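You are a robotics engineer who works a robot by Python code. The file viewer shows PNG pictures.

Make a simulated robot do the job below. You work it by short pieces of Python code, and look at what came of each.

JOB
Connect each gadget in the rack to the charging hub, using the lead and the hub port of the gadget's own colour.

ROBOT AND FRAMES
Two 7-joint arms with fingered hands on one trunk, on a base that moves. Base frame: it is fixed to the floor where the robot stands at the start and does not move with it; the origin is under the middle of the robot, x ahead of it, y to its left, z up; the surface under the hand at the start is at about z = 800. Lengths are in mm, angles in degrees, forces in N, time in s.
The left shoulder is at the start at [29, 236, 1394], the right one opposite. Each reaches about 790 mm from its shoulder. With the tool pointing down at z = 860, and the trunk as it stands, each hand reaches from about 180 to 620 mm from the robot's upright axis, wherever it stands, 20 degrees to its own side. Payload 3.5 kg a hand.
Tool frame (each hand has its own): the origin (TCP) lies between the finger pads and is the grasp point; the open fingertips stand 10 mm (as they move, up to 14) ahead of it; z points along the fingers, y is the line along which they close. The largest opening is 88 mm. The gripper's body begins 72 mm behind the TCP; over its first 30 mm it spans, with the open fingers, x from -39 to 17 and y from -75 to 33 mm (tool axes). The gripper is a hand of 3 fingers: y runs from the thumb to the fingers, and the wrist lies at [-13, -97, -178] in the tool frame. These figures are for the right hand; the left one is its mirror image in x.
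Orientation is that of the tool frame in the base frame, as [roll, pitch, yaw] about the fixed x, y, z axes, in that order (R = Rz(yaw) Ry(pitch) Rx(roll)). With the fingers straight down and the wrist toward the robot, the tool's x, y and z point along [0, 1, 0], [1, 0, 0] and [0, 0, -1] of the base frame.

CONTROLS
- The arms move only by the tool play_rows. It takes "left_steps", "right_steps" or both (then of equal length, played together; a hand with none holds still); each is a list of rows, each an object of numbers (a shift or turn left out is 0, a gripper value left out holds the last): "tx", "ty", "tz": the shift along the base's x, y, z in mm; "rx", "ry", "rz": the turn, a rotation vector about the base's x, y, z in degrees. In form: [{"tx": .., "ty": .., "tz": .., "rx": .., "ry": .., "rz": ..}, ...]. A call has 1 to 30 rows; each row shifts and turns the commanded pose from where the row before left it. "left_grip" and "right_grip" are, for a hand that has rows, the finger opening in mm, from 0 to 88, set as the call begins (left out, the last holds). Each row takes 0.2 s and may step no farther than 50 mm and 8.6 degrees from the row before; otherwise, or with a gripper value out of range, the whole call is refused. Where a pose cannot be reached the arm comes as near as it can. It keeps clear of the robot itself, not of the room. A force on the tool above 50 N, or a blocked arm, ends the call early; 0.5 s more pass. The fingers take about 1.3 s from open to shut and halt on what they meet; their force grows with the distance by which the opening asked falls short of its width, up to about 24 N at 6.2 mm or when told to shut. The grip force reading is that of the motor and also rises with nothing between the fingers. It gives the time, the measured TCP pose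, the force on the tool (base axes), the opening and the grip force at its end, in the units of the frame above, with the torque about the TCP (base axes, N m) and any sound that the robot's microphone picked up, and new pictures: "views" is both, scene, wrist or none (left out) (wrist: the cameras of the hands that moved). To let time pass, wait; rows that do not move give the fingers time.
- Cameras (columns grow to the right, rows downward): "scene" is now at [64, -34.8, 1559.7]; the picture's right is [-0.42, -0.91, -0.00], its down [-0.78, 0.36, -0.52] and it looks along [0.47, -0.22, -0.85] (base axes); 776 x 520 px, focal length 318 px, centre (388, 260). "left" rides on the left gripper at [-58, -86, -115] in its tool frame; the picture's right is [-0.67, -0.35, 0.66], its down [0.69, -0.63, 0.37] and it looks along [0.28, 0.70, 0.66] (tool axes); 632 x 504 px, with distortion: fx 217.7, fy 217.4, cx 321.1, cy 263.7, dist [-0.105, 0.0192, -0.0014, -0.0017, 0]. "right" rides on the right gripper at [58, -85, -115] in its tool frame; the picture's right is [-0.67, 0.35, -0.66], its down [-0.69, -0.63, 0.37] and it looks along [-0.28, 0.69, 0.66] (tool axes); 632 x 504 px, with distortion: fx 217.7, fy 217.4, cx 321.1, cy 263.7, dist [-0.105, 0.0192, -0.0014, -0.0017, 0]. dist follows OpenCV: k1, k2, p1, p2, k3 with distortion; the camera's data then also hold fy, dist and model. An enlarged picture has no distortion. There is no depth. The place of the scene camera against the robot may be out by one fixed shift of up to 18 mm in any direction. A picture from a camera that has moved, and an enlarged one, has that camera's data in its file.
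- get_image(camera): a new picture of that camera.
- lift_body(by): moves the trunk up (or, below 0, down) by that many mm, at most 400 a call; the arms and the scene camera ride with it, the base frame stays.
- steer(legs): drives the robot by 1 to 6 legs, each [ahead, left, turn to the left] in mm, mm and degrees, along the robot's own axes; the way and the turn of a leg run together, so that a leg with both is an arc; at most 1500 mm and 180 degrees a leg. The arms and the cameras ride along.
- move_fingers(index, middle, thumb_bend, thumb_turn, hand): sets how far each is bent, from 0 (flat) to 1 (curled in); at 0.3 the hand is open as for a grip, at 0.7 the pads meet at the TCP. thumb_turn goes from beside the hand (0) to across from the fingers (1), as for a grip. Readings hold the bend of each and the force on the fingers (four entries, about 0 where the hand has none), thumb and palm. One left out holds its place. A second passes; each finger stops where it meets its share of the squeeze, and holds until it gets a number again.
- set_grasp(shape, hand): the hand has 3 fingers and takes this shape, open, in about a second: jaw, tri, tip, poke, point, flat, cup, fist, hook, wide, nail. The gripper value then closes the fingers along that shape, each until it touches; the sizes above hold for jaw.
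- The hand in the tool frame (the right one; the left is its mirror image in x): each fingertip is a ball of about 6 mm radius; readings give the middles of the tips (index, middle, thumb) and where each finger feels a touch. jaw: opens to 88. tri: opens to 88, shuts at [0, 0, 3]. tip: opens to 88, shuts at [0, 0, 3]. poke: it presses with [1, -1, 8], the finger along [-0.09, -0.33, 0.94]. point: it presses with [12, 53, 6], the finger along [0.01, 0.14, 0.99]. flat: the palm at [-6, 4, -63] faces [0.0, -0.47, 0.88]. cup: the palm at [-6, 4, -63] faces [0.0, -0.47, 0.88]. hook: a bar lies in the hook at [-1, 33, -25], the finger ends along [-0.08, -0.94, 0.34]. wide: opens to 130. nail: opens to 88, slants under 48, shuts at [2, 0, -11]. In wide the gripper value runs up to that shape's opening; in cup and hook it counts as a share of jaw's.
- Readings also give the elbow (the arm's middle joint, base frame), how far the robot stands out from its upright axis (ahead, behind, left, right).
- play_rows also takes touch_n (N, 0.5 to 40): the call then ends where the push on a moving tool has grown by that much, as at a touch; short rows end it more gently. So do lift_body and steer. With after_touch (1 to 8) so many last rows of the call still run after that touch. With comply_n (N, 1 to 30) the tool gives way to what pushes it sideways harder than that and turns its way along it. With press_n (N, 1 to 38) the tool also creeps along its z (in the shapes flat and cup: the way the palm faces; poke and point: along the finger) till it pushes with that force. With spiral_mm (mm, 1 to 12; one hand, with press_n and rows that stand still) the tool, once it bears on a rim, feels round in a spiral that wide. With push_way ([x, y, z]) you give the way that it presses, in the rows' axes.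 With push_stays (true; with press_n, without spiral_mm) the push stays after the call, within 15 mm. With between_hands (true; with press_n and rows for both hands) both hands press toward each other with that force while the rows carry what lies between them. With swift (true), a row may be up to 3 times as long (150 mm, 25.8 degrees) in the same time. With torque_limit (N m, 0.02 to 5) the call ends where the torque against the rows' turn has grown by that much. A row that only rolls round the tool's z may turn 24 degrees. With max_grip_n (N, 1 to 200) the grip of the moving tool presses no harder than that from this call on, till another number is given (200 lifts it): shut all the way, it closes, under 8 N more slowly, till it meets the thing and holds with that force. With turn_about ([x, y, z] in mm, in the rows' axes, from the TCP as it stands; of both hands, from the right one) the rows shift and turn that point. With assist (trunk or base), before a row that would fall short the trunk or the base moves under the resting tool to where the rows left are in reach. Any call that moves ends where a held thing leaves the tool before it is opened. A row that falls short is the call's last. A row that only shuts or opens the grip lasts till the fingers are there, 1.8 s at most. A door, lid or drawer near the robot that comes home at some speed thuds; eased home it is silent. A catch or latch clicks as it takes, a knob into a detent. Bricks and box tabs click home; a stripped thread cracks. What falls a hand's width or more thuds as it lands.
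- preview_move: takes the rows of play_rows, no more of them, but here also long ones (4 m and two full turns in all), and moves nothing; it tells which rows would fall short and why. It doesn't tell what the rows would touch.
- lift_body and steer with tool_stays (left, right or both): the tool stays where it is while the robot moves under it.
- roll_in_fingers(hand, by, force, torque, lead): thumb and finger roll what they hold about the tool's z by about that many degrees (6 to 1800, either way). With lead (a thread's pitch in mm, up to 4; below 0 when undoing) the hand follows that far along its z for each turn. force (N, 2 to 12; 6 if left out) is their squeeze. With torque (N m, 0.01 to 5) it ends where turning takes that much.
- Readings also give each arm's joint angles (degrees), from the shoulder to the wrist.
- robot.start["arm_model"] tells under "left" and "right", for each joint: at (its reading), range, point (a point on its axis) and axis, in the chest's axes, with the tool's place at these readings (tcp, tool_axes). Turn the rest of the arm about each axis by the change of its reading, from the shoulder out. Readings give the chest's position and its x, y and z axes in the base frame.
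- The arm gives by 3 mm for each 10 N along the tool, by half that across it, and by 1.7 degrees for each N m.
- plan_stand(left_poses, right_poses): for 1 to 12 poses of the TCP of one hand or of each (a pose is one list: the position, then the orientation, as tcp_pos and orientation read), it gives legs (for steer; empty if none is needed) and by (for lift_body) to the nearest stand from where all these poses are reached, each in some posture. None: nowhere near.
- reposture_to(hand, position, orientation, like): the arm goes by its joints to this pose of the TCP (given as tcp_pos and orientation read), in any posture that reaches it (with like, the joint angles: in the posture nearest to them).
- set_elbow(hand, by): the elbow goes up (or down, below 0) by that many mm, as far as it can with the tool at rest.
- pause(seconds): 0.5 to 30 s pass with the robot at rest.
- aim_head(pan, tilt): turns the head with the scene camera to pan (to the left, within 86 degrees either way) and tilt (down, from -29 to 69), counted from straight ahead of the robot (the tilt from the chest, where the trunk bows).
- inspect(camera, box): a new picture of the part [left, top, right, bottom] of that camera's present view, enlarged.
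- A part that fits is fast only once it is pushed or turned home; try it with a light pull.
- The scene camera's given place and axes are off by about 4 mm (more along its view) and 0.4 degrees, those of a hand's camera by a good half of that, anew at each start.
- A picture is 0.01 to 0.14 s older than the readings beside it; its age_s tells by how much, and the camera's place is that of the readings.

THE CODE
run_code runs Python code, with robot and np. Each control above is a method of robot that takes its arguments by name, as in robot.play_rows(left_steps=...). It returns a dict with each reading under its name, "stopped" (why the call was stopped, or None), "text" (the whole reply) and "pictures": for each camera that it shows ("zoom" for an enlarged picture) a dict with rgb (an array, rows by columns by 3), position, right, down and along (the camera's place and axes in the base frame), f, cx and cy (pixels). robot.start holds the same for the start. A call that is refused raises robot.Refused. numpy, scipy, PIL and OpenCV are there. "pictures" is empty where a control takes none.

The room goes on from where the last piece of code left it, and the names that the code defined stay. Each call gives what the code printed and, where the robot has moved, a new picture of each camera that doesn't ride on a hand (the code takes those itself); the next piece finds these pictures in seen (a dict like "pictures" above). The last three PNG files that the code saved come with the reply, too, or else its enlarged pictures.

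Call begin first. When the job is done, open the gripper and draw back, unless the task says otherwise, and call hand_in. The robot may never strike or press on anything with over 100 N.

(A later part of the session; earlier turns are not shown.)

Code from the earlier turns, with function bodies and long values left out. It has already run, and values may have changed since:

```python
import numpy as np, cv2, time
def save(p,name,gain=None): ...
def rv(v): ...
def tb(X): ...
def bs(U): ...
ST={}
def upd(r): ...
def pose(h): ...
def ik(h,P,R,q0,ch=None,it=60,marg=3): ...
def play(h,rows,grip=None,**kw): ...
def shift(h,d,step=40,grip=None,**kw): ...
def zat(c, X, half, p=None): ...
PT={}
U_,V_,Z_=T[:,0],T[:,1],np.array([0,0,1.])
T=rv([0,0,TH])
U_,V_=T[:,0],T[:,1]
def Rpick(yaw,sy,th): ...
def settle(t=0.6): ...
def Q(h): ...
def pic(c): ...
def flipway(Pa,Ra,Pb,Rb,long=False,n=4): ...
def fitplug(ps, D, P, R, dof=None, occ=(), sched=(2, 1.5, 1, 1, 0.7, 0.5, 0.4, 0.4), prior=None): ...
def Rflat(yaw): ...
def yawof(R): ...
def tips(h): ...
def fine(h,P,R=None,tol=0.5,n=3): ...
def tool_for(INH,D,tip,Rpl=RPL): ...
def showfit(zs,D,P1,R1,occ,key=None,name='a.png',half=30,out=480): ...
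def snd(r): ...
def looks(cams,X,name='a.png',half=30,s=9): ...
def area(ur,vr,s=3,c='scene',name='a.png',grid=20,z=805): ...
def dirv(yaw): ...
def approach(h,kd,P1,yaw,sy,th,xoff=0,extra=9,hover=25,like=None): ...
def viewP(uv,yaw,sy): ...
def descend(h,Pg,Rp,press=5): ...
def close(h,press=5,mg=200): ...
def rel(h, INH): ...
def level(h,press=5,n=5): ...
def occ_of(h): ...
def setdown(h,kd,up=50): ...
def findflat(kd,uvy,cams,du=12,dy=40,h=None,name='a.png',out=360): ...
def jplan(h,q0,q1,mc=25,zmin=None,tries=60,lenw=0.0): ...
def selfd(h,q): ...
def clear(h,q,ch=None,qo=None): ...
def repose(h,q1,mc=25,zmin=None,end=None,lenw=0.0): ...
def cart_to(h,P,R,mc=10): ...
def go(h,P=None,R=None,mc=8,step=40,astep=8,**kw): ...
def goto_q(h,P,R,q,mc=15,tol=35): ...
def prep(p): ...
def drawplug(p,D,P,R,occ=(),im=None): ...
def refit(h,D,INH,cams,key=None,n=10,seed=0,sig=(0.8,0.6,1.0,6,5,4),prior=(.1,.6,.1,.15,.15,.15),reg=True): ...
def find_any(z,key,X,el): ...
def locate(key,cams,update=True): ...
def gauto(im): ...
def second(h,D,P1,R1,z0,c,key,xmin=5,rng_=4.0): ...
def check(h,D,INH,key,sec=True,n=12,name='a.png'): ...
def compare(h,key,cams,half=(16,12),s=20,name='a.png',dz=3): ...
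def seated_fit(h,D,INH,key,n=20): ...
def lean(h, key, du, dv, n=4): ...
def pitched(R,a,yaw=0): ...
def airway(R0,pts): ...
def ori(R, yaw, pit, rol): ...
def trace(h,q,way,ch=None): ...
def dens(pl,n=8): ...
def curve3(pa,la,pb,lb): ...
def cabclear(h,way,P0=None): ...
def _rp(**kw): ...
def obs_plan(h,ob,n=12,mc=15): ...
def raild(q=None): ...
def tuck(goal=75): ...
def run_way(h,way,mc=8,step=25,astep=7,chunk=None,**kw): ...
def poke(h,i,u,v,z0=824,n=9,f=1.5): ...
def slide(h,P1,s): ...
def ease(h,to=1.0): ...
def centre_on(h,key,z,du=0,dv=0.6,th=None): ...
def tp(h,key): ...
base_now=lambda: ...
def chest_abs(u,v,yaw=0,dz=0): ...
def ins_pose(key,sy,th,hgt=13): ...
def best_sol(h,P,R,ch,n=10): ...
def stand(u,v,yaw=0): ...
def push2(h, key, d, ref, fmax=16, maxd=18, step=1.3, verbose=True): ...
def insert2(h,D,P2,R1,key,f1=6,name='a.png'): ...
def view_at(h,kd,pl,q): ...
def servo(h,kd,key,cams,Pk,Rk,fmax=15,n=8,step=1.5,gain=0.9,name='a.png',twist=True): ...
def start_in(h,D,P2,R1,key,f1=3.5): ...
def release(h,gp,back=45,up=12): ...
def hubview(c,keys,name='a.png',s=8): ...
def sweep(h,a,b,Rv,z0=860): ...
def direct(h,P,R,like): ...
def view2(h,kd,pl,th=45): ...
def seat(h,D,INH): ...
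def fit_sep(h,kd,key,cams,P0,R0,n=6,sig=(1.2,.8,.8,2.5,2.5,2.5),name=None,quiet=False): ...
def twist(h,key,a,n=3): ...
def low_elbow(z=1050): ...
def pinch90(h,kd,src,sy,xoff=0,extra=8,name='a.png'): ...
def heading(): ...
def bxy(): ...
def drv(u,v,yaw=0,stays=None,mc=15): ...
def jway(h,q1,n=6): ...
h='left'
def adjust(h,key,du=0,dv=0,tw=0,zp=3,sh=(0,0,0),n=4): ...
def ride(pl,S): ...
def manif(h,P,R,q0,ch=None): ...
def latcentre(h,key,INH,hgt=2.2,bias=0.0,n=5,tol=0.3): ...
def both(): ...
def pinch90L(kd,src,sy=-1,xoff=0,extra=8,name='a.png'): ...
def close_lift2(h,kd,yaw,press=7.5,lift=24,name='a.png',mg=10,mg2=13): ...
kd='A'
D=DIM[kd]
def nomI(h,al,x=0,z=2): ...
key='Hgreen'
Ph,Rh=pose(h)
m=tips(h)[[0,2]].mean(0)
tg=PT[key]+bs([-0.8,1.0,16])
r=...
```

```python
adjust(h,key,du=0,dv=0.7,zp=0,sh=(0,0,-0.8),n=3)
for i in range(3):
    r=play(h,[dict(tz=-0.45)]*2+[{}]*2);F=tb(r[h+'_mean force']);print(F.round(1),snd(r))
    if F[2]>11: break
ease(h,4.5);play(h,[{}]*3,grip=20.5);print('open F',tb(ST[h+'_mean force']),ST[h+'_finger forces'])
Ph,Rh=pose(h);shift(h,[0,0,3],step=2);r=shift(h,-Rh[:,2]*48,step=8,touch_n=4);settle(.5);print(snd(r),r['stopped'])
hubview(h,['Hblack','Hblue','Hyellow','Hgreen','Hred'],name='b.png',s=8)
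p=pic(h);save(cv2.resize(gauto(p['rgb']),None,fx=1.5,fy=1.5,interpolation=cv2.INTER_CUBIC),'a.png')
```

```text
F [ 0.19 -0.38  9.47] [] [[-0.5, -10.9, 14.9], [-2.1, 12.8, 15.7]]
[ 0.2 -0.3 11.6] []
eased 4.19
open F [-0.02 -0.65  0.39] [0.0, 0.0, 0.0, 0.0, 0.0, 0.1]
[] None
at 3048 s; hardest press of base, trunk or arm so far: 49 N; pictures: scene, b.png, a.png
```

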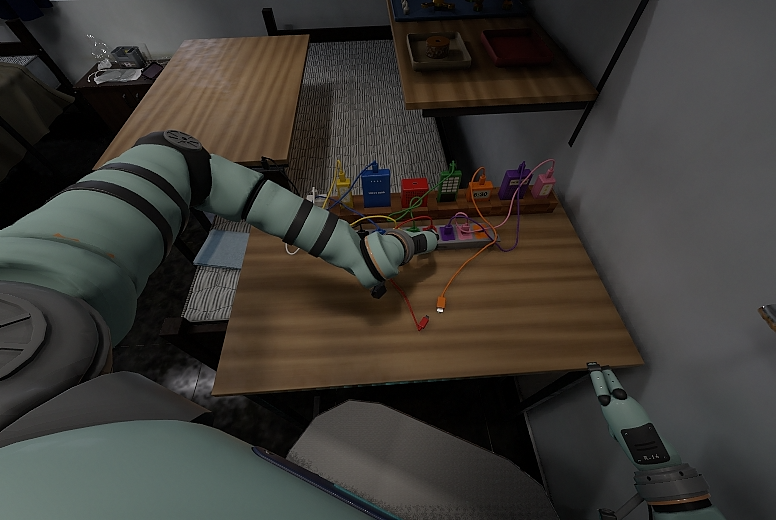

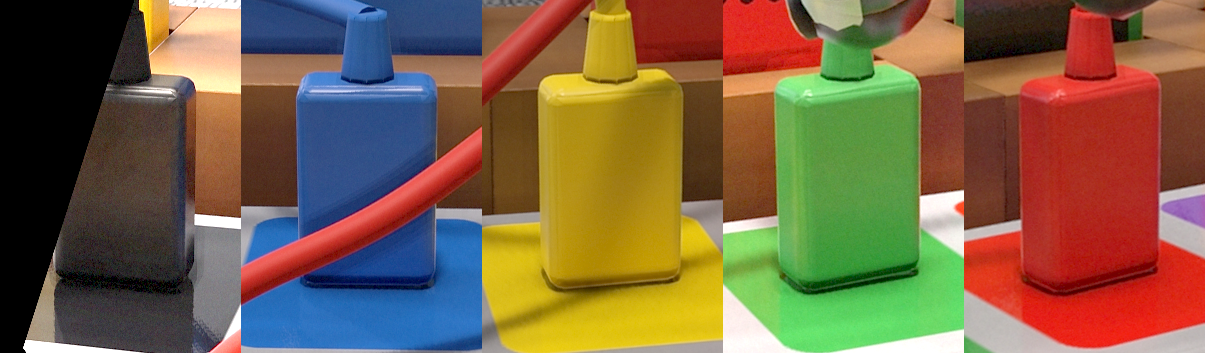

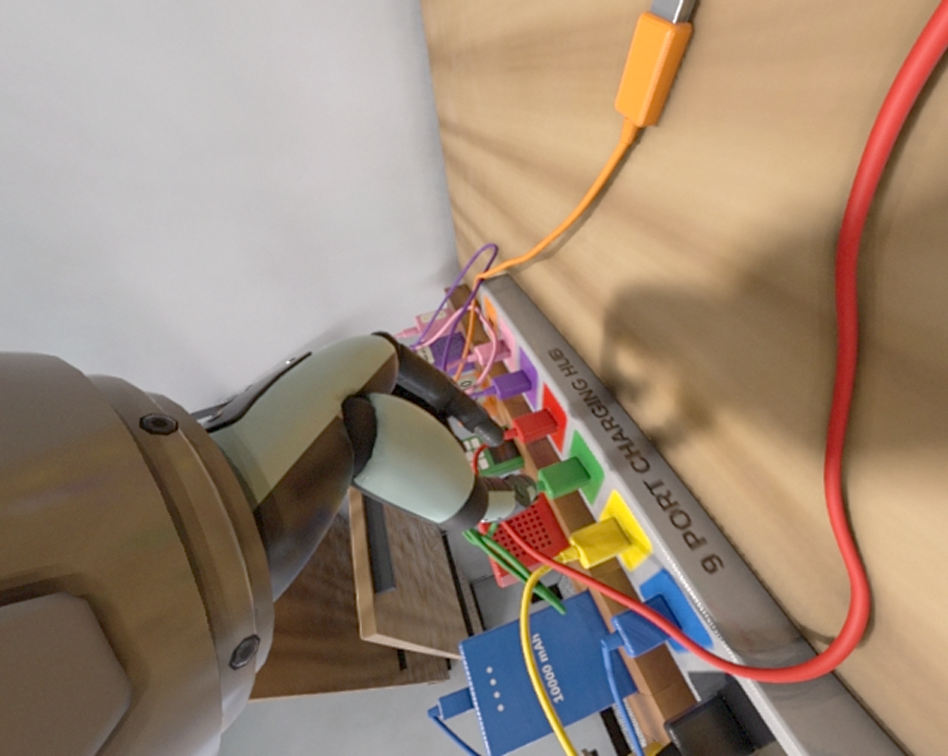

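```python
shift(h,bs([-15,0,60]),step=15);Ph,Rh=pose(h)
way=flipway(Ph,Rh,bs([540,150,960]),Rpick(-110,1,70),False,4);trace(h,Q(h),way)
run_way(h,way,step=25,astep=8);settle(.5)
zz=area((380,800),(-340,120),s=2.3)
```

```text
[584. -13. 945.] True (64, 'cam-forearm') 18 [ 65.  64. -90. 126.  21. -71.  77.]
[570.  41. 950.] True (70, 'cam-forearm') 12 [ 59.  76. -85. 132.  26. -65.  90.]
[555.  96. 955.] True (74, 'cam-forearm') 8 [ 54.  89. -82. 136.  29. -51. 103.]
[540. 150. 960.] True (156, 'knuckle-plugHwhite') 8 [ 48. 103. -81. 136.  29. -32. 112.]
at 3054 s; hardest press of base, trunk or arm so far: 49 N; pictures: scene, a.png
```

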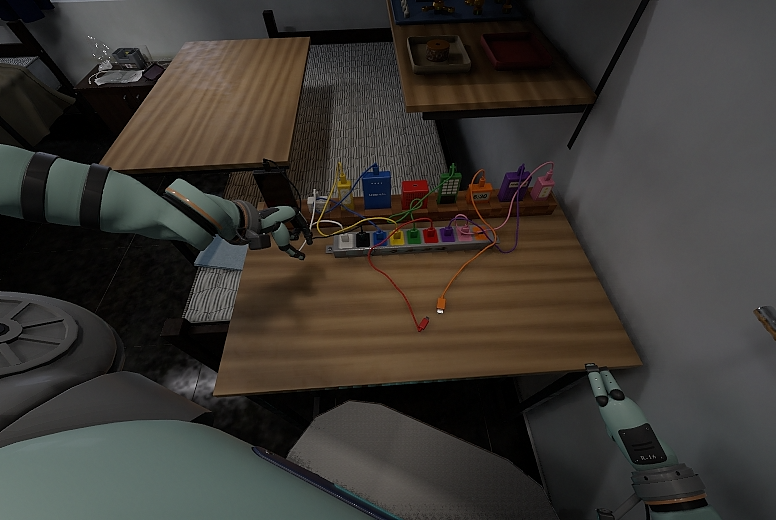

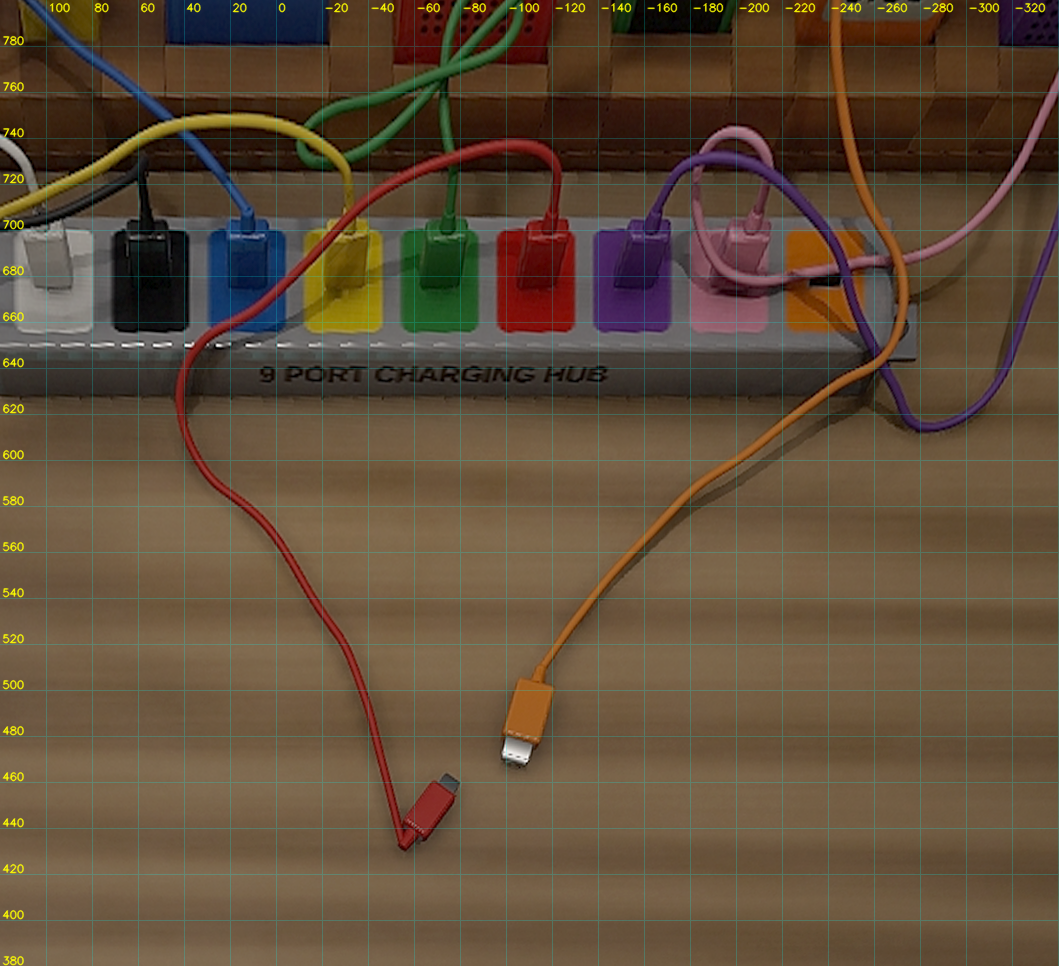

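```python
key='Horange';drv(88,5,-42);drv(93,-2,-56);r=upd(robot.aim_head(pan=36,tilt=53));print(Q(h),tb(pose(h)[0]),raild())
src=(491,-110,163);Rp=Rpick(163,1,58);Pv=viewP(src,163,1);Ph,Rh=pose(h)
way=flipway(Ph,Rh,Pv+[0,0,70],Rp,False,4)+[(Pv,Rp)];q=trace(h,Q(h),way+[(bs([489,-109,804]),Rp),(bs([445,-65,825]),Rpick(150,1,58))])
```

```text
steer [ 16. -16. -16.] None now [91.  5.] -42.2
steer [  7.  -3. -14.] None now [90. -8.] -55.7
[ 49.2 101.8 -82.  134.8  29.8 -32.  112.2] [ 549.74 -123.6   959.8 ] 231.0159867082018
[ 541. -127.  947.] True (139, 'knuckle-plugHpurple') 13 [ 58.  99. -93. 127.  45. -14.  79.]
[ 533. -130.  934.] True (132, 'knuckle-plugHpurple') 3 [  99.   87. -144.  117.   44.   12.   65.]
[ 525. -133.  921.] True (113, 'wrist-plugGblue') 3 [  96.   79. -144.  108.   19.   28.   76.]
[ 516. -137.  908.] True (100, 'wrist-plugGblue') 3 [  93.   71. -143.   99.    8.   44.   72.]
[ 516. -137.  838.] True (46, 'flange-plugHred') 8 [  79.   64. -136.   88.   12.   45.   65.]
[ 489. -109.  804.] True (31, 'thumb-table') 13 [  72.   64. -133.   91.   15.   39.   60.]
[445. -65. 825.] True (41, 'thumb-table') 8 [  77.   66. -139.  102.    8.   36.   57.]
at 3058 s; hardest press of base, trunk or arm so far: 49 N; pictures: scene
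```

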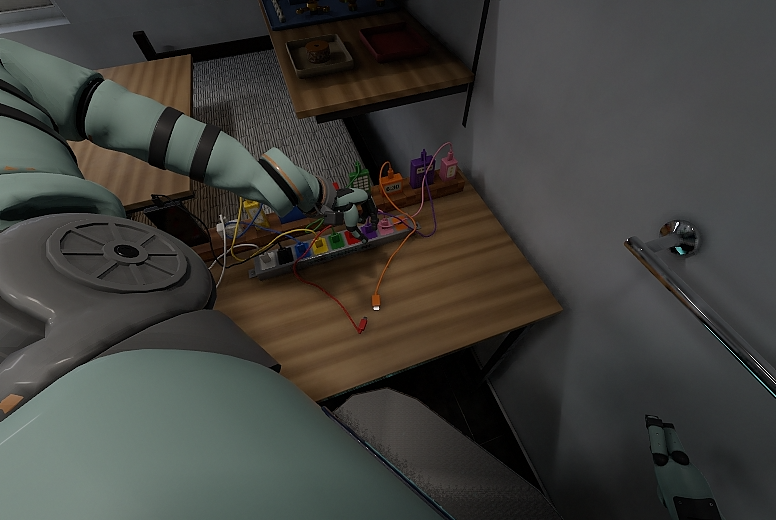

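```python
Pa=Pv+bs([-15,5,85]);q1,ok=ik(h,Pa,Rp,np.array([48,82,-85,103,-38,44,108.]));print(q1.round(),ok,clear(h,q1))
repose(h,q1,zmin=915,end=(Pa,Rp));play(h,[{}]*2,grip=25,max_grip_n=12);go(h,Pv-U_*8,Rp,step=20,mc=0);settle(.5);print(Q(h))
P1,R1=findflat(kd,src,[h],du=8,dy=20,h=h,name='a.png')
Pc,Rc_=findflat('C',(447,-66,-37),[h],du=8,dy=20,h=h,name='b.png')
```

```text
[ 56.  85. -87. 105. -44.  45. 115.] True (116.07046795040438, 'wrist-plugGblue')
path 2 (np.float64(38.00853212737434), 'low') [ 500. -175.  923.] [ 547. -132.  969.]
[ 46.2  73.8 -84.8  92.3 -42.9  43.9 106.3]
found A [ 489.86 -108.42] 163.6 [0.96 0.96 0.96]
found C [447.62 -65.55] -36.5 [0.98 0.98 0.98]
at 3063 s; hardest press of base, trunk or arm so far: 49 N; pictures: scene, a.png, b.png
```

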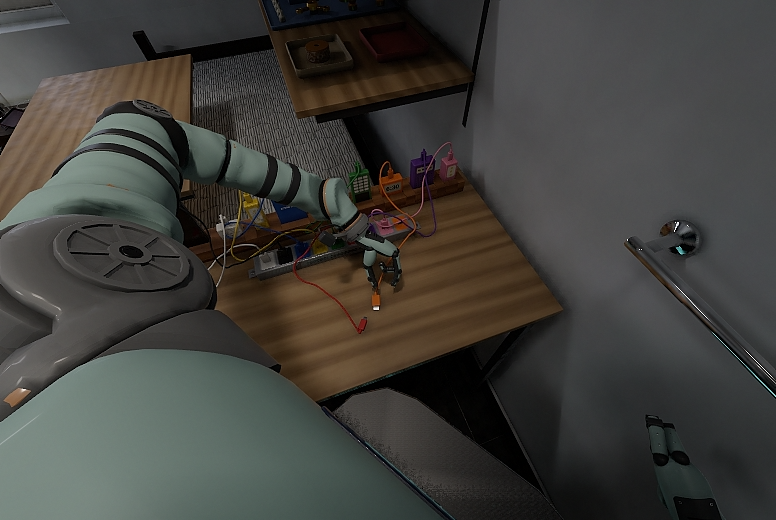

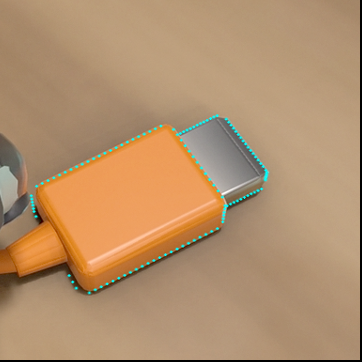

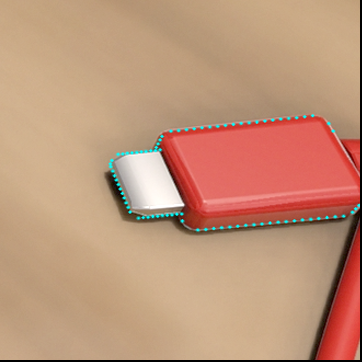

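```python
yw=yawof(R1);Pg,Rp=approach(h,kd,P1,yw,1,57,xoff=-2,extra=8,hover=20);descend(h,Pg,Rp,press=6)
print(level(h,6,2))
close(h,5.5,12);play(h,[dict(tz=3.5)]*6,max_grip_n=7);settle(.5)
INH,P1,R1,zs,occ=refit(h,D,nomI(h,57,-1.5,2.2),[h],n=12,sig=(1.5,.5,1.,2,4,2));showfit(zs,D,P1,R1,occ,out=420,half=26);print('angle',np.degrees(np.arccos(INH[1][2,0])),ST[h+'_finger forces'],ST[h+'_width'])
Rn=rv(Z_*(147-yawof(R1)))@pose(h)[1];Pn=np.r_[Pc[:2],820]-Rn@INH[0];trace(h,Q(h),[(Pn+[0,0,4],Rn),(Pn-[0,0,10],Rn)])
```

```text
STOP stopped in row 9 (left hand): the force on the tool changed by as much as was asked; the commanded pose now lies on the row's line, as far along as the tool got
tips [ 487.49 -126.82  807.11  498.89  -90.56  808.25] F [ 0.23 -0.07  4.03] [1.0, 0.0, 0.0, 0.0, 4.8, 0.0]
  level 1.8 6.5 [807.31 808.53]
  level 1.9 3.8 [806.5  808.57]
True
closed [ 487.38 -117.79  807.64  496.59  -95.6   809.34] 12.7 [12.7, 0.0, 0.0, 0.0, 17.4, 0.0]
fit [0.94 0.94 0.94] [0.94] moved [-0.24 -0.23  0.44] [-1.3  0.6 -1.1] tips [[-0.1, 12.5, 1.6], [-2.4, -13.5, 1.9]] reg []
angle 56.427824644307364 [3.4, 0.0, 0.0, 0.1, 3.4, 0.0] 11.0
[450. -69. 829.] True (55, 'thumb-table') 42 [ 45.  76. -90. 102. -51.  46. 100.]
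[450. -69. 815.] True (41, 'knuckle-table') 45 [ 44.  74. -90.  99. -50.  46.  99.]
at 3078 s; hardest press of base, trunk or arm so far: 49 N; pictures: scene, a.png
```

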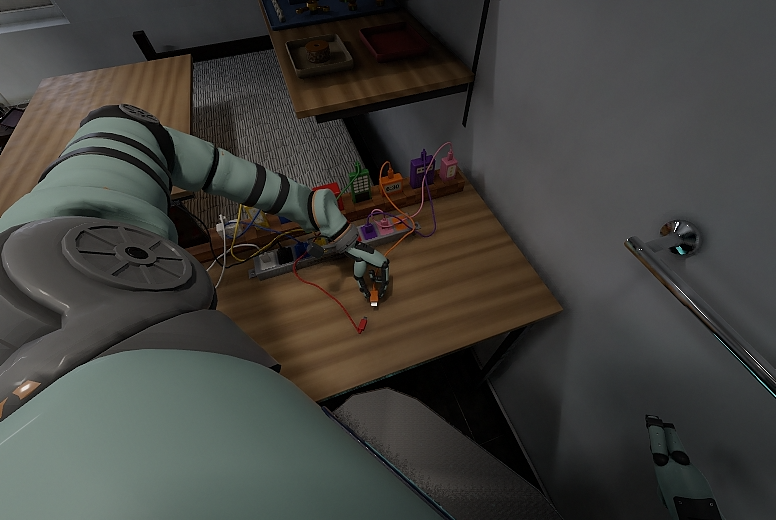

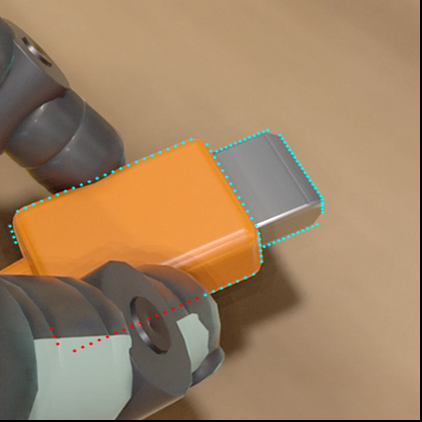

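```python
go(h,Pn+[0,0,3],Rn,step=10,astep=4,mc=0);settle(.5);fine(h,Pn-[0,0,2],Rn,tol=0.6,n=2)
INH,P1,R1,zs,occ=refit(h,D,INH,[h],n=6,sig=(.8,.5,.8,2,3,2));print(tb(P1),tb(Pc),yawof(R1))
looks([h,'scene'],P1-[0,0,6],half=30,s=9)
```

```text
fit [0.98 0.98 0.98] [0.98] moved [-0.21  0.17 -0.19] [-0.9  1.9 -0.2] tips [[-0.0, 12.3, 2.0], [-2.2, -13.7, 1.8]] reg []
[446.94 -65.14 817.93] [447.62 -65.55 805.  ] 146.75838773862264
at 3082 s; hardest press of base, trunk or arm so far: 49 N; pictures: scene, a.png
```

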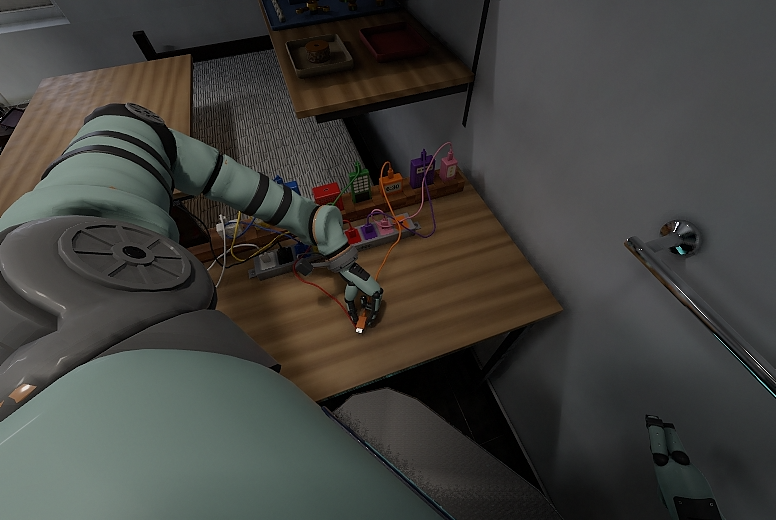

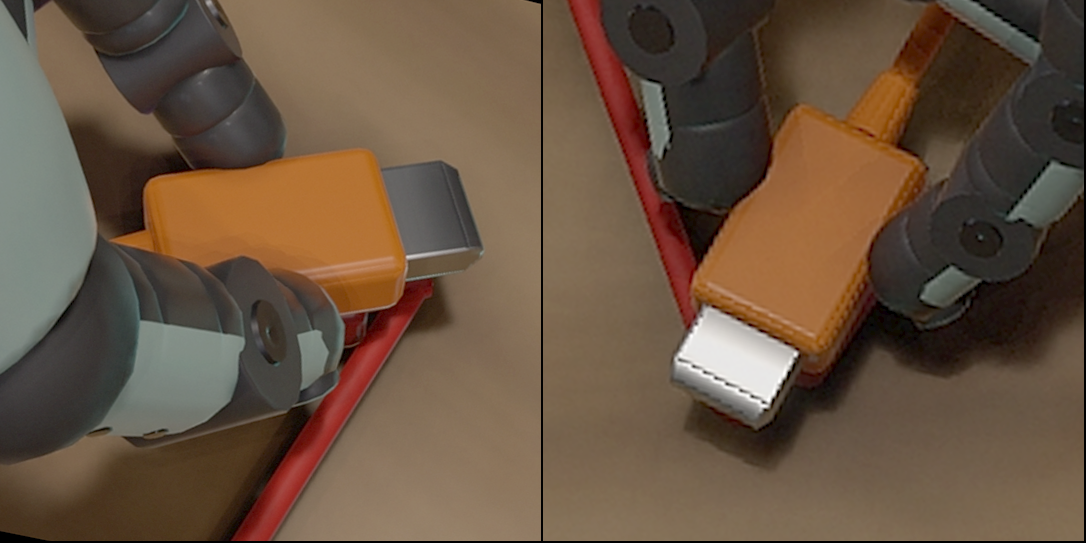

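```python
r=play(h,[dict(tz=-1.0)]*7,touch_n=1.2);print((tips(h)@T)[[0,2]].round(1))
play(h,[{}]*3,grip=19.5);settle(.5)
I1,P1,R1,zs,occ=refit(h,D,INH,[h],n=10,sig=(1.2,.6,1.2,3,3,3));print(tb(P1),yawof(R1),tb(R1[:,2]).round(2))
looks([h,'scene'],P1,half=30,s=9)
```

```text
STOP stopped in row 6 (left hand): the force on the tool changed by as much as was asked; the commanded pose now lies on the row's line, as far along as the tool got
[[442.3 -76.  815.1]
 [458.3 -55.5 816.2]]
fit [0.24 0.21 0.21] [0.24] moved [2.54 1.22 0.62] [ 0.6  6.9 -0.2] tips [[-5.0, 15.9, 1.2], [-5.4, -16.9, 2.6]] reg []
[444.05 -65.42 812.7 ] 146.24276168038713 [-0.16  0.06  0.99]
at 3086 s; hardest press of base, trunk or arm so far: 49 N; pictures: scene, a.png
```

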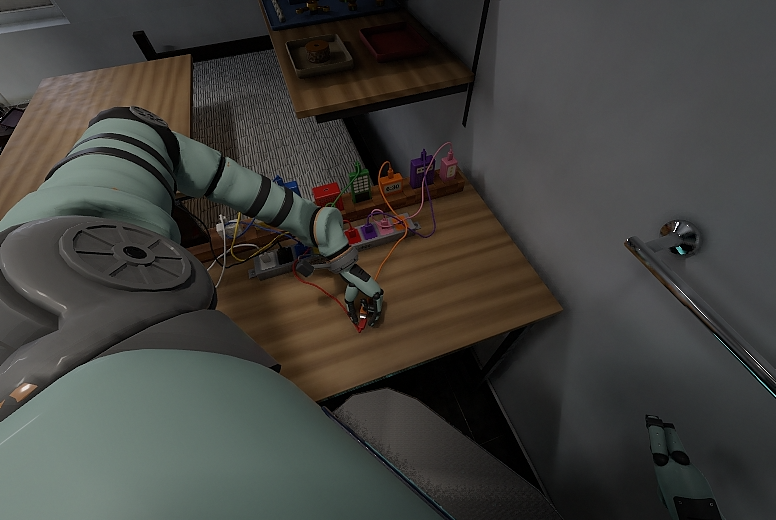

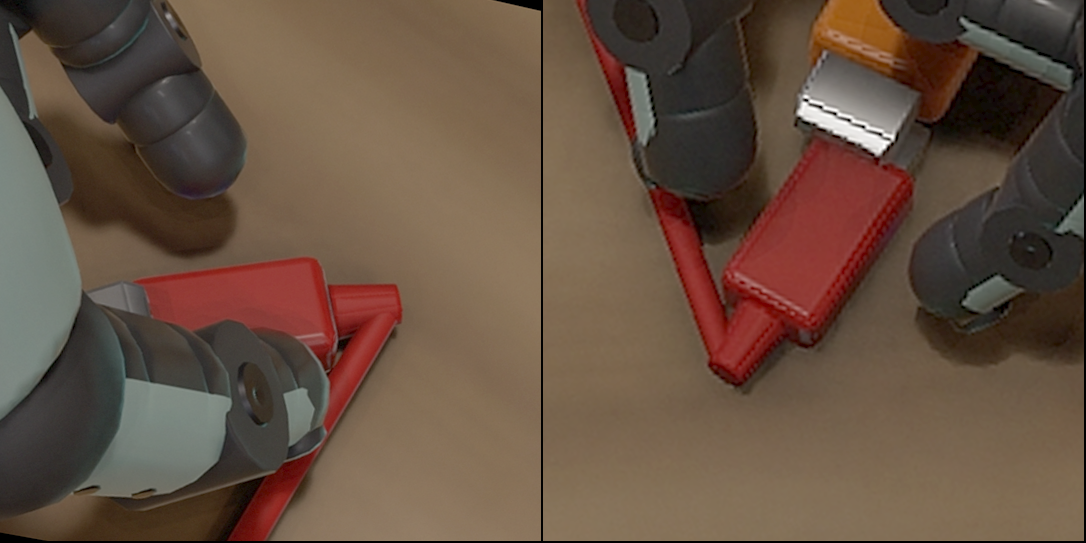

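```python
play(h,[{}]*2,grip=25);shift(h,[0,0,22],step=7);go(h,viewP((472,-83),150,1),None,step=12,mc=0);settle(.5)
looks([h,'scene'],bs([468,-80,806]),half=40,s=7)
```

```text
at 3090 s; hardest press of base, trunk or arm so far: 49 N; pictures: scene, a.png
```

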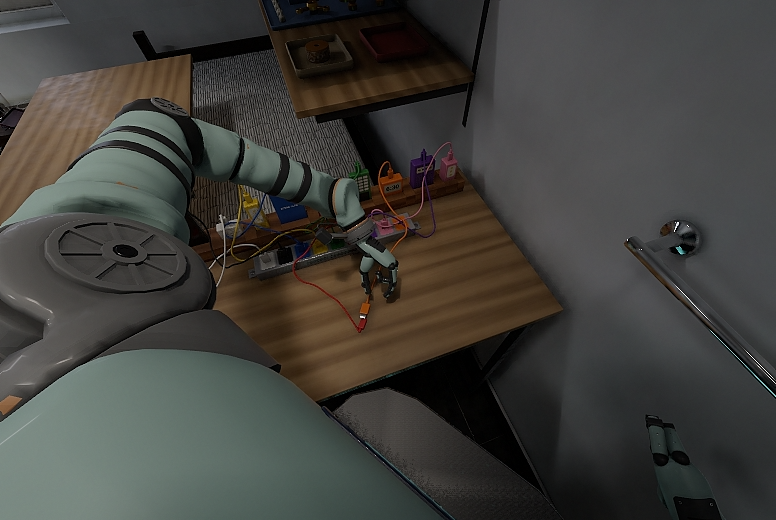

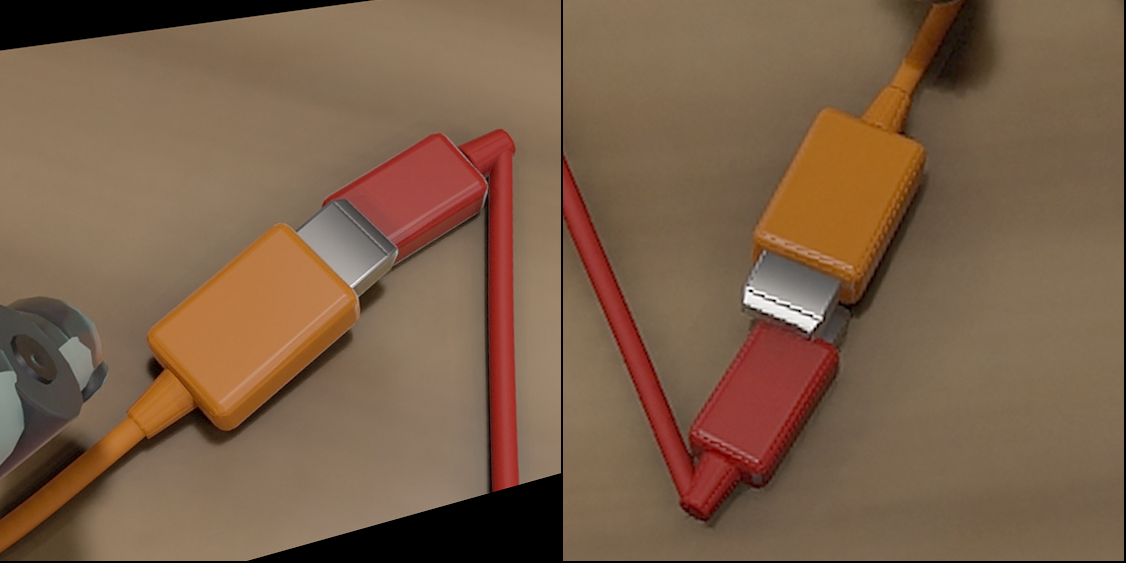

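```python
P0=bs([474,-80,807.7]);R0=Rflat(150)@rv([0,-10,0]);zs=[zat(h,P0+R0[:,0]*5,55)];rg=np.random.default_rng(1);best=[]
for i in range(30):
    d=rg.normal(0,1,6)*[3,3,.3,2,2,4]*(i>0)
    P1,R1,s=fitplug(zs,D,P0+R0@d[:3],R0@rv(d[3:]),occ=occ_of(h),prior=(.05,.05,2,.15,.15,.1),sched=(2.5,1.5,1,1,.7,.5,.4,.4));best.append((s,P1,R1))
best.sort(key=lambda x:-x[0])
for s,P1,R1 in best[:4]: print(round(s,2),tb(P1),round(yawof(R1),1),'pitch',np.degrees(np.arcsin(R1[2,0])).round(1),'roll',np.degrees(np.arcsin(R1[2,1])).round(1))
s,P1,R1=best[0];showfit(zs,D,P1,R1,occ_of(h),out=450,half=26)
```

```text
0.99 [476.45 -80.94 807.27] 149.3 pitch 6.3 roll -3.6
0.99 [476.76 -81.02 807.45] 148.2 pitch 9.7 roll -3.6
0.99 [476.49 -81.01 806.81] 148.4 pitch 9.9 roll -3.0
0.99 [476.75 -81.   807.4 ] 148.2 pitch 10.1 roll -3.9
at 3090 s; hardest press of base, trunk or arm so far: 49 N; pictures: a.png
```

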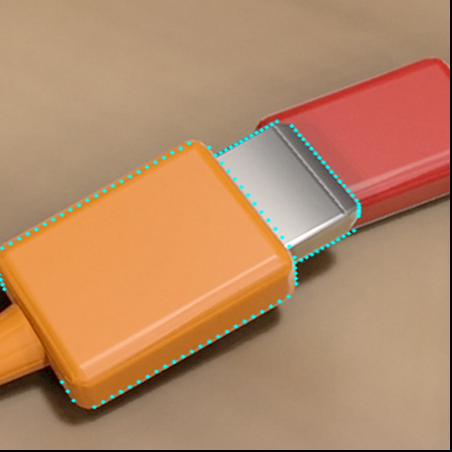

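```python
P1=bs([476.7,-81,807.3]);yw=148.3
Pg,Rp=approach(h,kd,P1,yw,1,50,xoff=-1,extra=8,hover=20);print(clear(h,Q(h)));descend(h,Pg,Rp,press=6)
close(h,5.5,12);play(h,[dict(tz=3.5)]*6,max_grip_n=7);settle(.5)
INH,P1,R1,zs,occ=refit(h,D,nomI(h,59,-1,1),[h],n=14,sig=(1.5,.5,1.,2,5,2));showfit(zs,D,P1,R1,occ,out=420,half=26);print('angle',np.degrees(np.arccos(INH[1][2,0])),ST[h+'_finger forces'],ST[h+'_width'])
```

```text
(20.892853998858087, 'cam-forearm')
STOP stopped in row 9 (left hand): the force on the tool changed by as much as was asked; the commanded pose now lies on the row's line, as far along as the tool got
STOP stopped in row 3 (left hand): the held thing left the tool; the commanded pose is now the measured one
tips [465.25 -97.33 806.97 486.68 -65.33 808.59] F [0.5  0.28 2.79] [0.5, 0.0, 0.0, 0.1, 0.4, 0.0]
closed [468.85 -91.78 806.79 482.43 -71.27 808.91] 11.6 [12.3, 0.0, 0.0, 0.1, 16.2, 0.0]
fit [0.42 0.42 0.42] [0.43] moved [-4.28  0.21  1.02] [-3.4  0.4 -1.4] tips [[2.9, 12.2, 0.5], [3.7, -13.9, -0.6]] reg []
angle 58.581259547463546 [3.9, 0.0, 0.0, 0.0, 3.9, 0.0] 11.1
at 3105 s; hardest press of base, trunk or arm so far: 49 N; pictures: scene, a.png
```

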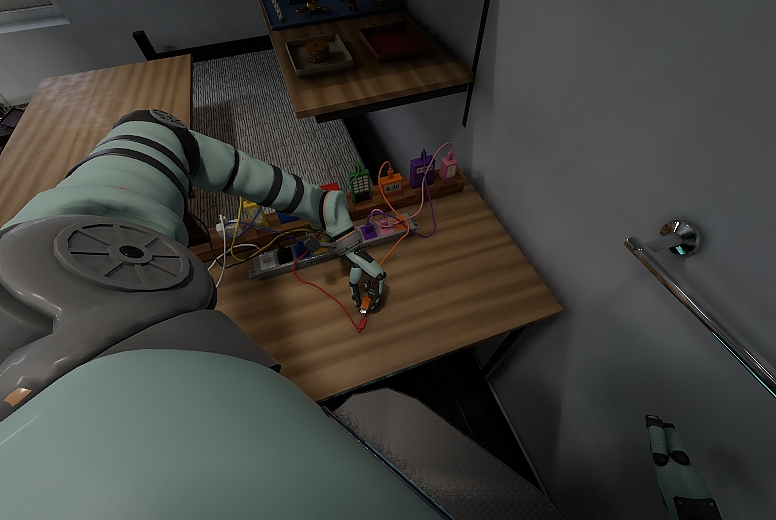

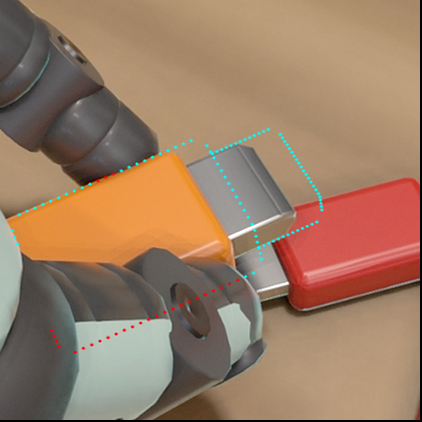

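```python
INH,P1,R1,zs,occ=refit(h,D,nomI(h,58,7,2),[h],n=10,sig=(1.5,.5,1.,2,5,2));al=np.degrees(np.arccos(INH[1][2,0]));print(al)
Rn=Rpick(165,1,57);Pn=bs([497,-125,826])-Rn@INH[0];go(h,Pn,Rn,step=10,astep=4,mc=0)
setdown(h,'A',up=5);play(h,[{}],max_grip_n=12)
go(h,viewP((497,-125),165,1)-U_*8,Rpick(165,1,58),step=12,mc=0);settle(.5)
P1,R1=findflat(kd,(497,-125,165),[h],du=12,dy=25,h=h,name='a.png')
Pc,Rc_=findflat('C',(447,-66,-37),[h],du=8,dy=20,h=h,name='b.png')
```

```text
fit [0.93 0.92 0.92] [0.92] moved [0.23 0.12 2.15] [-2.3  2.5  0.6] tips [[6.8, 12.2, 0.4], [6.7, -13.9, -0.2]] reg []
55.53287541986675
STOP stopped in row 6 (left hand): the force on the tool changed by as much as was asked; the commanded pose now lies on the row's line, as far along as the tool got
found A [ 495.04 -126.21] 161.5 [0.97 0.97 0.97]
found C [448.88 -66.74] -38.4 [0.98 0.98 0.98]
at 3114 s; hardest press of base, trunk or arm so far: 49 N; pictures: scene, a.png, b.png
```

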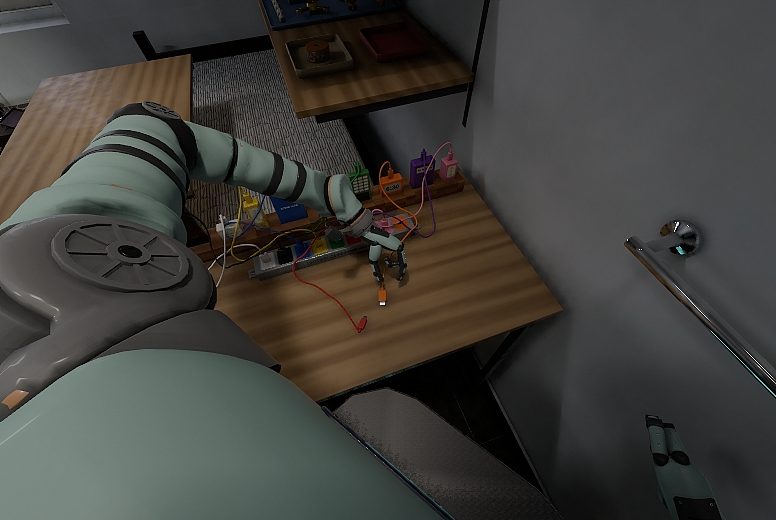

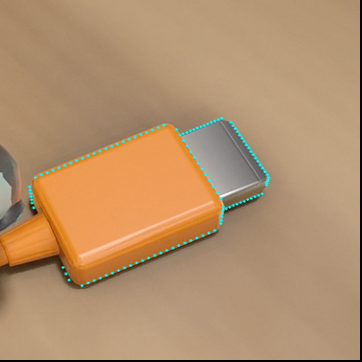

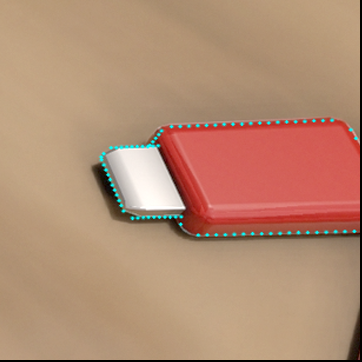

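```python
yw=yawof(R1);Pg,Rp=approach(h,kd,P1,yw,1,57,xoff=-3,extra=8,hover=20);descend(h,Pg,Rp,press=6)
close(h,5.5,12);play(h,[dict(tz=3.5)]*6,max_grip_n=7);settle(.5)
INH,P1,R1,zs,occ=refit(h,D,nomI(h,57,-2.5,2.2),[h],n=12,sig=(1.5,.5,1.,2,4,2));showfit(zs,D,P1,R1,occ,out=420,half=26,name='b.png');print('angle',np.degrees(np.arccos(INH[1][2,0])),ST[h+'_finger forces'],ST[h+'_width'])
if abs(rel(h,INH)[0][2]-rel(h,INH)[1][2])<3 and ST[h+'_width']>8:
    Rn=rv(Z_*(147-yawof(R1)))@pose(h)[1];Pn=np.r_[(Pc+dirv(147)*1.5)[:2],820]-Rn@INH[0]
    go(h,Pn+[0,0,3],Rn,step=10,astep=4,mc=0);settle(.5);fine(h,Pn-[0,0,2],Rn,tol=0.6,n=2)
    INH,P1,R1,zs,occ=refit(h,D,INH,[h],n=6,sig=(.8,.5,.8,2,3,2));print(tb(P1),tb(Pc),yawof(R1))
    looks([h,'scene'],P1-[0,0,6],half=30,s=9)
```

```text
STOP stopped in row 9 (left hand): the force on the tool changed by as much as was asked; the commanded pose now lies on the row's line, as far along as the tool got
tips [ 491.09 -145.1   807.69  503.6  -111.09  810.24] F [ 0.83 -0.06  4.45] [2.1, 0.1, 0.1, 0.0, 2.1, 0.1]
closed [ 494.19 -137.7   808.07  502.21 -116.13  809.23] 12.3 [11.7, 0.0, 0.1, 0.0, 18.3, 0.1]
fit [0.95 0.95 0.95] [0.95] moved [ 0.15  0.01 -0.32] [-1.7  0.1  0.1] tips [[-2.6, 11.8, 2.4], [-2.7, -13.3, 2.6]] reg []
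angle 56.854222738354515 [3.5, 0.0, 0.0, 0.0, 3.5, 0.1] 13.0
fit [0.97 0.97 0.97] [0.97] moved [-0.21 -0.03 -0.1 ] [0.6 2.4 0.3] tips [[-2.4, 11.8, 2.3], [-2.7, -13.3, 2.7]] reg []
[447.28 -65.31 817.7 ] [448.88 -66.74 805.  ] 147.49544303813184
at 3134 s; hardest press of base, trunk or arm so far: 49 N; pictures: scene, b.png, a.png
```

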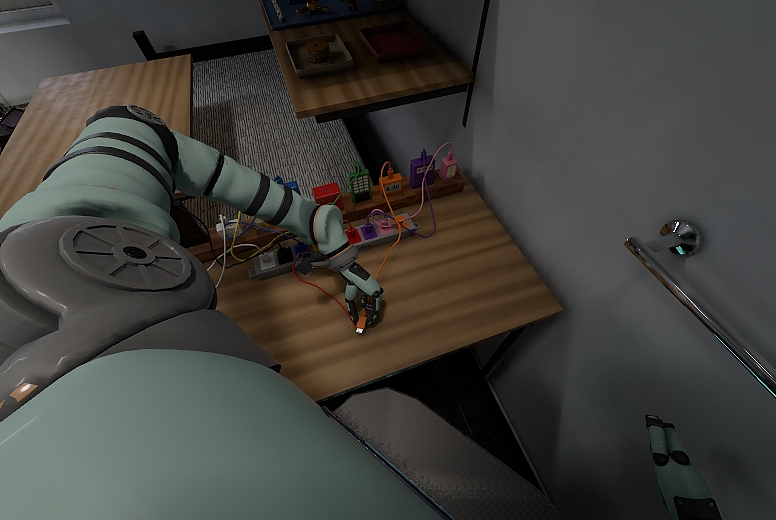

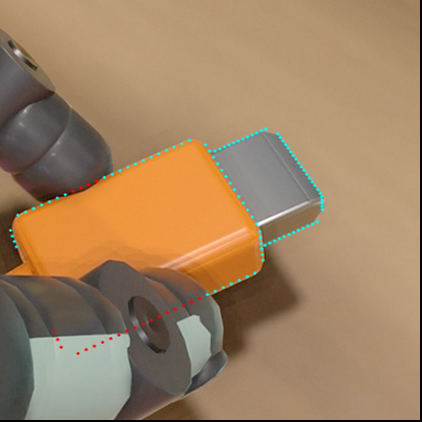

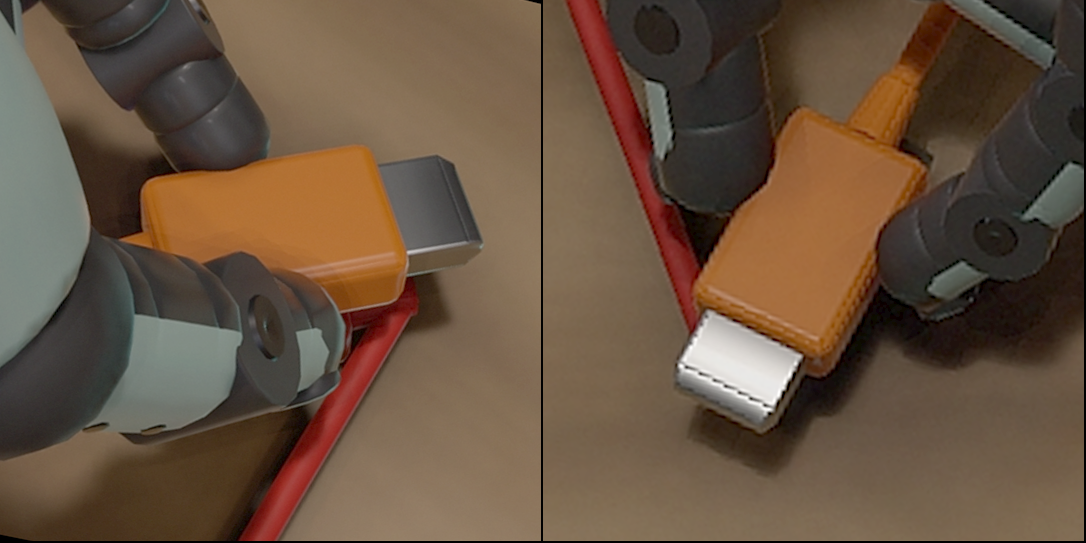

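```python
r=play(h,[dict(tz=-1.0)]*7,touch_n=1.2,max_grip_n=3.5);print((tips(h)@T)[[0,2]].round(1),r[h+'_finger forces'])
for k in range(4):
    for i in range(2):
        r=play(h,[dict(tz=-0.4)]*2+[{}]*2);F=tb(r[h+'_mean force']);print(F.round(1),r[h+'_finger forces'],r[h+'_width'],(tips(h)@T)[[0,2],2].round(1))
    INH,P1,R1,zs,occ=refit(h,D,INH,[h],n=8,sig=(1,.5,1.,2,3,2));t=rel(h,INH)
    if (t[0][2]+t[1][2])/2<0.4 or F[2]>8: break
showfit(zs,D,P1,R1,occ,out=480,half=26);print(np.degrees(np.arccos(INH[1][2,0])))
```

```text
STOP stopped in row 7 (left hand): the force on the tool changed by as much as was asked; the commanded pose now lies on the row's line, as far along as the tool got
[[441.3 -78.  815.7]
 [455.1 -55.4 815.7]] [3.2, 0.0, 0.0, 0.1, 2.9, 0.1]
[0.7 0.1 1.3] [3.0, 0.1, 0.0, 0.0, 3.1, 0.1] 13.4 [815.4 815.4]
[-0.2  0.3  2.4] [3.1, 0.1, 0.0, 0.0, 3.1, 0.0] 13.5 [815. 815.]
fit [0.97 0.96 0.96] [0.96] moved [1.01 0.7  0.39] [ 1.3 -2.8  0.7] tips [[-2.7, 12.7, 2.9], [-2.4, -13.8, 3.3]] reg []
[-0.3 -0.4  3.6] [4.1, 0.1, 0.0, 0.0, 4.0, 0.0] 11.1 [813.7 814.8]
[ 0.8 -0.5  4.5] [4.1, 0.1, 0.0, 0.0, 4.1, 0.0] 11.1 [814.4 815.5]
fit [0.96 0.96 0.95] [0.96] moved [-0.45 -0.93  1.01] [0.2 0.3 0.3] tips [[-3.2, 12.2, 0.5], [-2.2, -13.9, 2.2]] reg []
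[-0. -0.  4.] [4.2, 0.1, 0.0, 0.0, 3.9, 0.1] 11.1 [812.1 813.3]
[-0.2  0.1  4.2] [4.2, 0.1, 0.0, 0.0, 4.1, 0.1] 11.1 [811.5 812.7]
fit [0.96 0.96 0.96] [0.96] moved [-0.11 -0.03  2.45] [-0.4 -0.1 -0.2] tips [[-3.2, 12.2, -1.9], [-2.0, -13.9, -0.4]] reg []
57.02205792345246
at 3141 s; hardest press of base, trunk or arm so far: 49 N; pictures: scene, a.png
```

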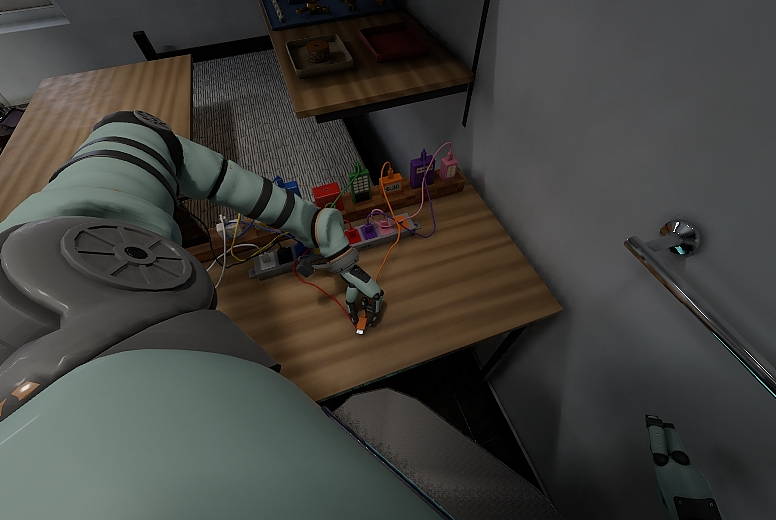

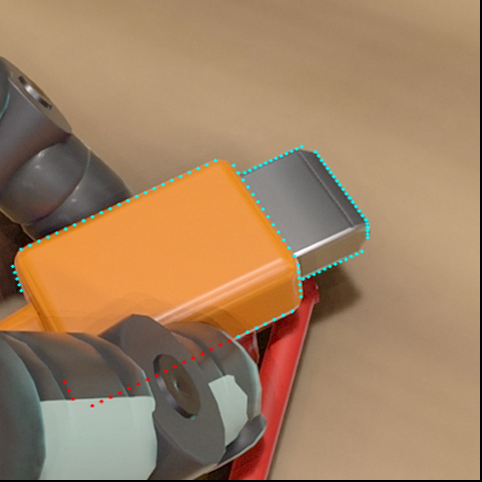

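```python
play(h,[dict(tz=1)]*3+[{}],max_grip_n=10);play(h,[dict(tz=3)]*4);shift(h,bs([25,-25,20]),step=8);settle(.5)
INH,P1,R1,zs,occ=refit(h,D,INH,[h],n=10,sig=(1,.5,1.,2,3,2));showfit(zs,D,P1,R1,occ,out=480,half=26);print(np.degrees(np.arccos(INH[1][2,0])),ST[h+'_finger forces'],ST[h+'_width'])
Pt,Rt=tool_for(INH,D,PT[key]+[0,0,10]);Ph,Rh=pose(h);Pa=bs([500,-130,880]);Ra=rv(Z_*25)@Rh
way=[(Pa,Ra)]+flipway(Pa,Ra,bs([560,-215,925]),Rt)+[(bs([620,-225,935]),Rt),(Pt+[0,0,65]+U_*12,Rt),(Pt+U_*12,Rt)]
q=trace(h,Q(h),way+[(Pt-[0,0,19],Rt)])
```

```text
fit [0.95 0.95 0.95] [0.95] moved [ 0.28  0.42 -0.9 ] [-2.6 -0.   2.1] tips [[-3.1, 12.1, -0.1], [-2.7, -13.4, 0.2]] reg []
57.092442149343974 [4.9, 0.0, 0.0, 0.0, 4.9, 0.1] 10.0
[ 500. -130.  880.] True (76, 'wrist7-plugHgreen') 40 [ 46.  82. -83. 104. -38.  34. 116.]
[ 515. -151.  891.] True (104, 'flange-plugHred') 4 [  93.   77. -137.  117.  -69.   -5.  168.]
[ 530. -172.  902.] True (131, 'thumb-table') 3 [ 101.   69. -143.  126.    4.  -36.  108.]
[ 545. -194.  914.] True (139, 'thumb-table') 3 [ 101.   57. -143.  129.   21.  -71.  110.]
[ 560. -215.  925.] True (118, 'wrist-trunk') 6 [  95.   46. -138.  125.   38. -103.  113.]
[ 620. -225.  935.] True (113, 'thumb-plugHpink') 3 [ 100.   50. -144.  119.   28.  -87.  107.]
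[ 667. -229.  933.] True (91, 'thumb-plugHpink') 3 [  98.   55. -144.  112.   20.  -76.  102.]
[ 667. -229.  868.] True (32, 'thumb-plugHpink') 4 [  87.   49. -142.  102.   17.  -78.  106.]
[ 655. -229.  849.] True (28, 'thumb-plugHpink') 7 [  84.   46. -140.  100.   18.  -80.  107.]
at 3146 s; hardest press of base, trunk or arm so far: 49 N; pictures: scene, a.png
```

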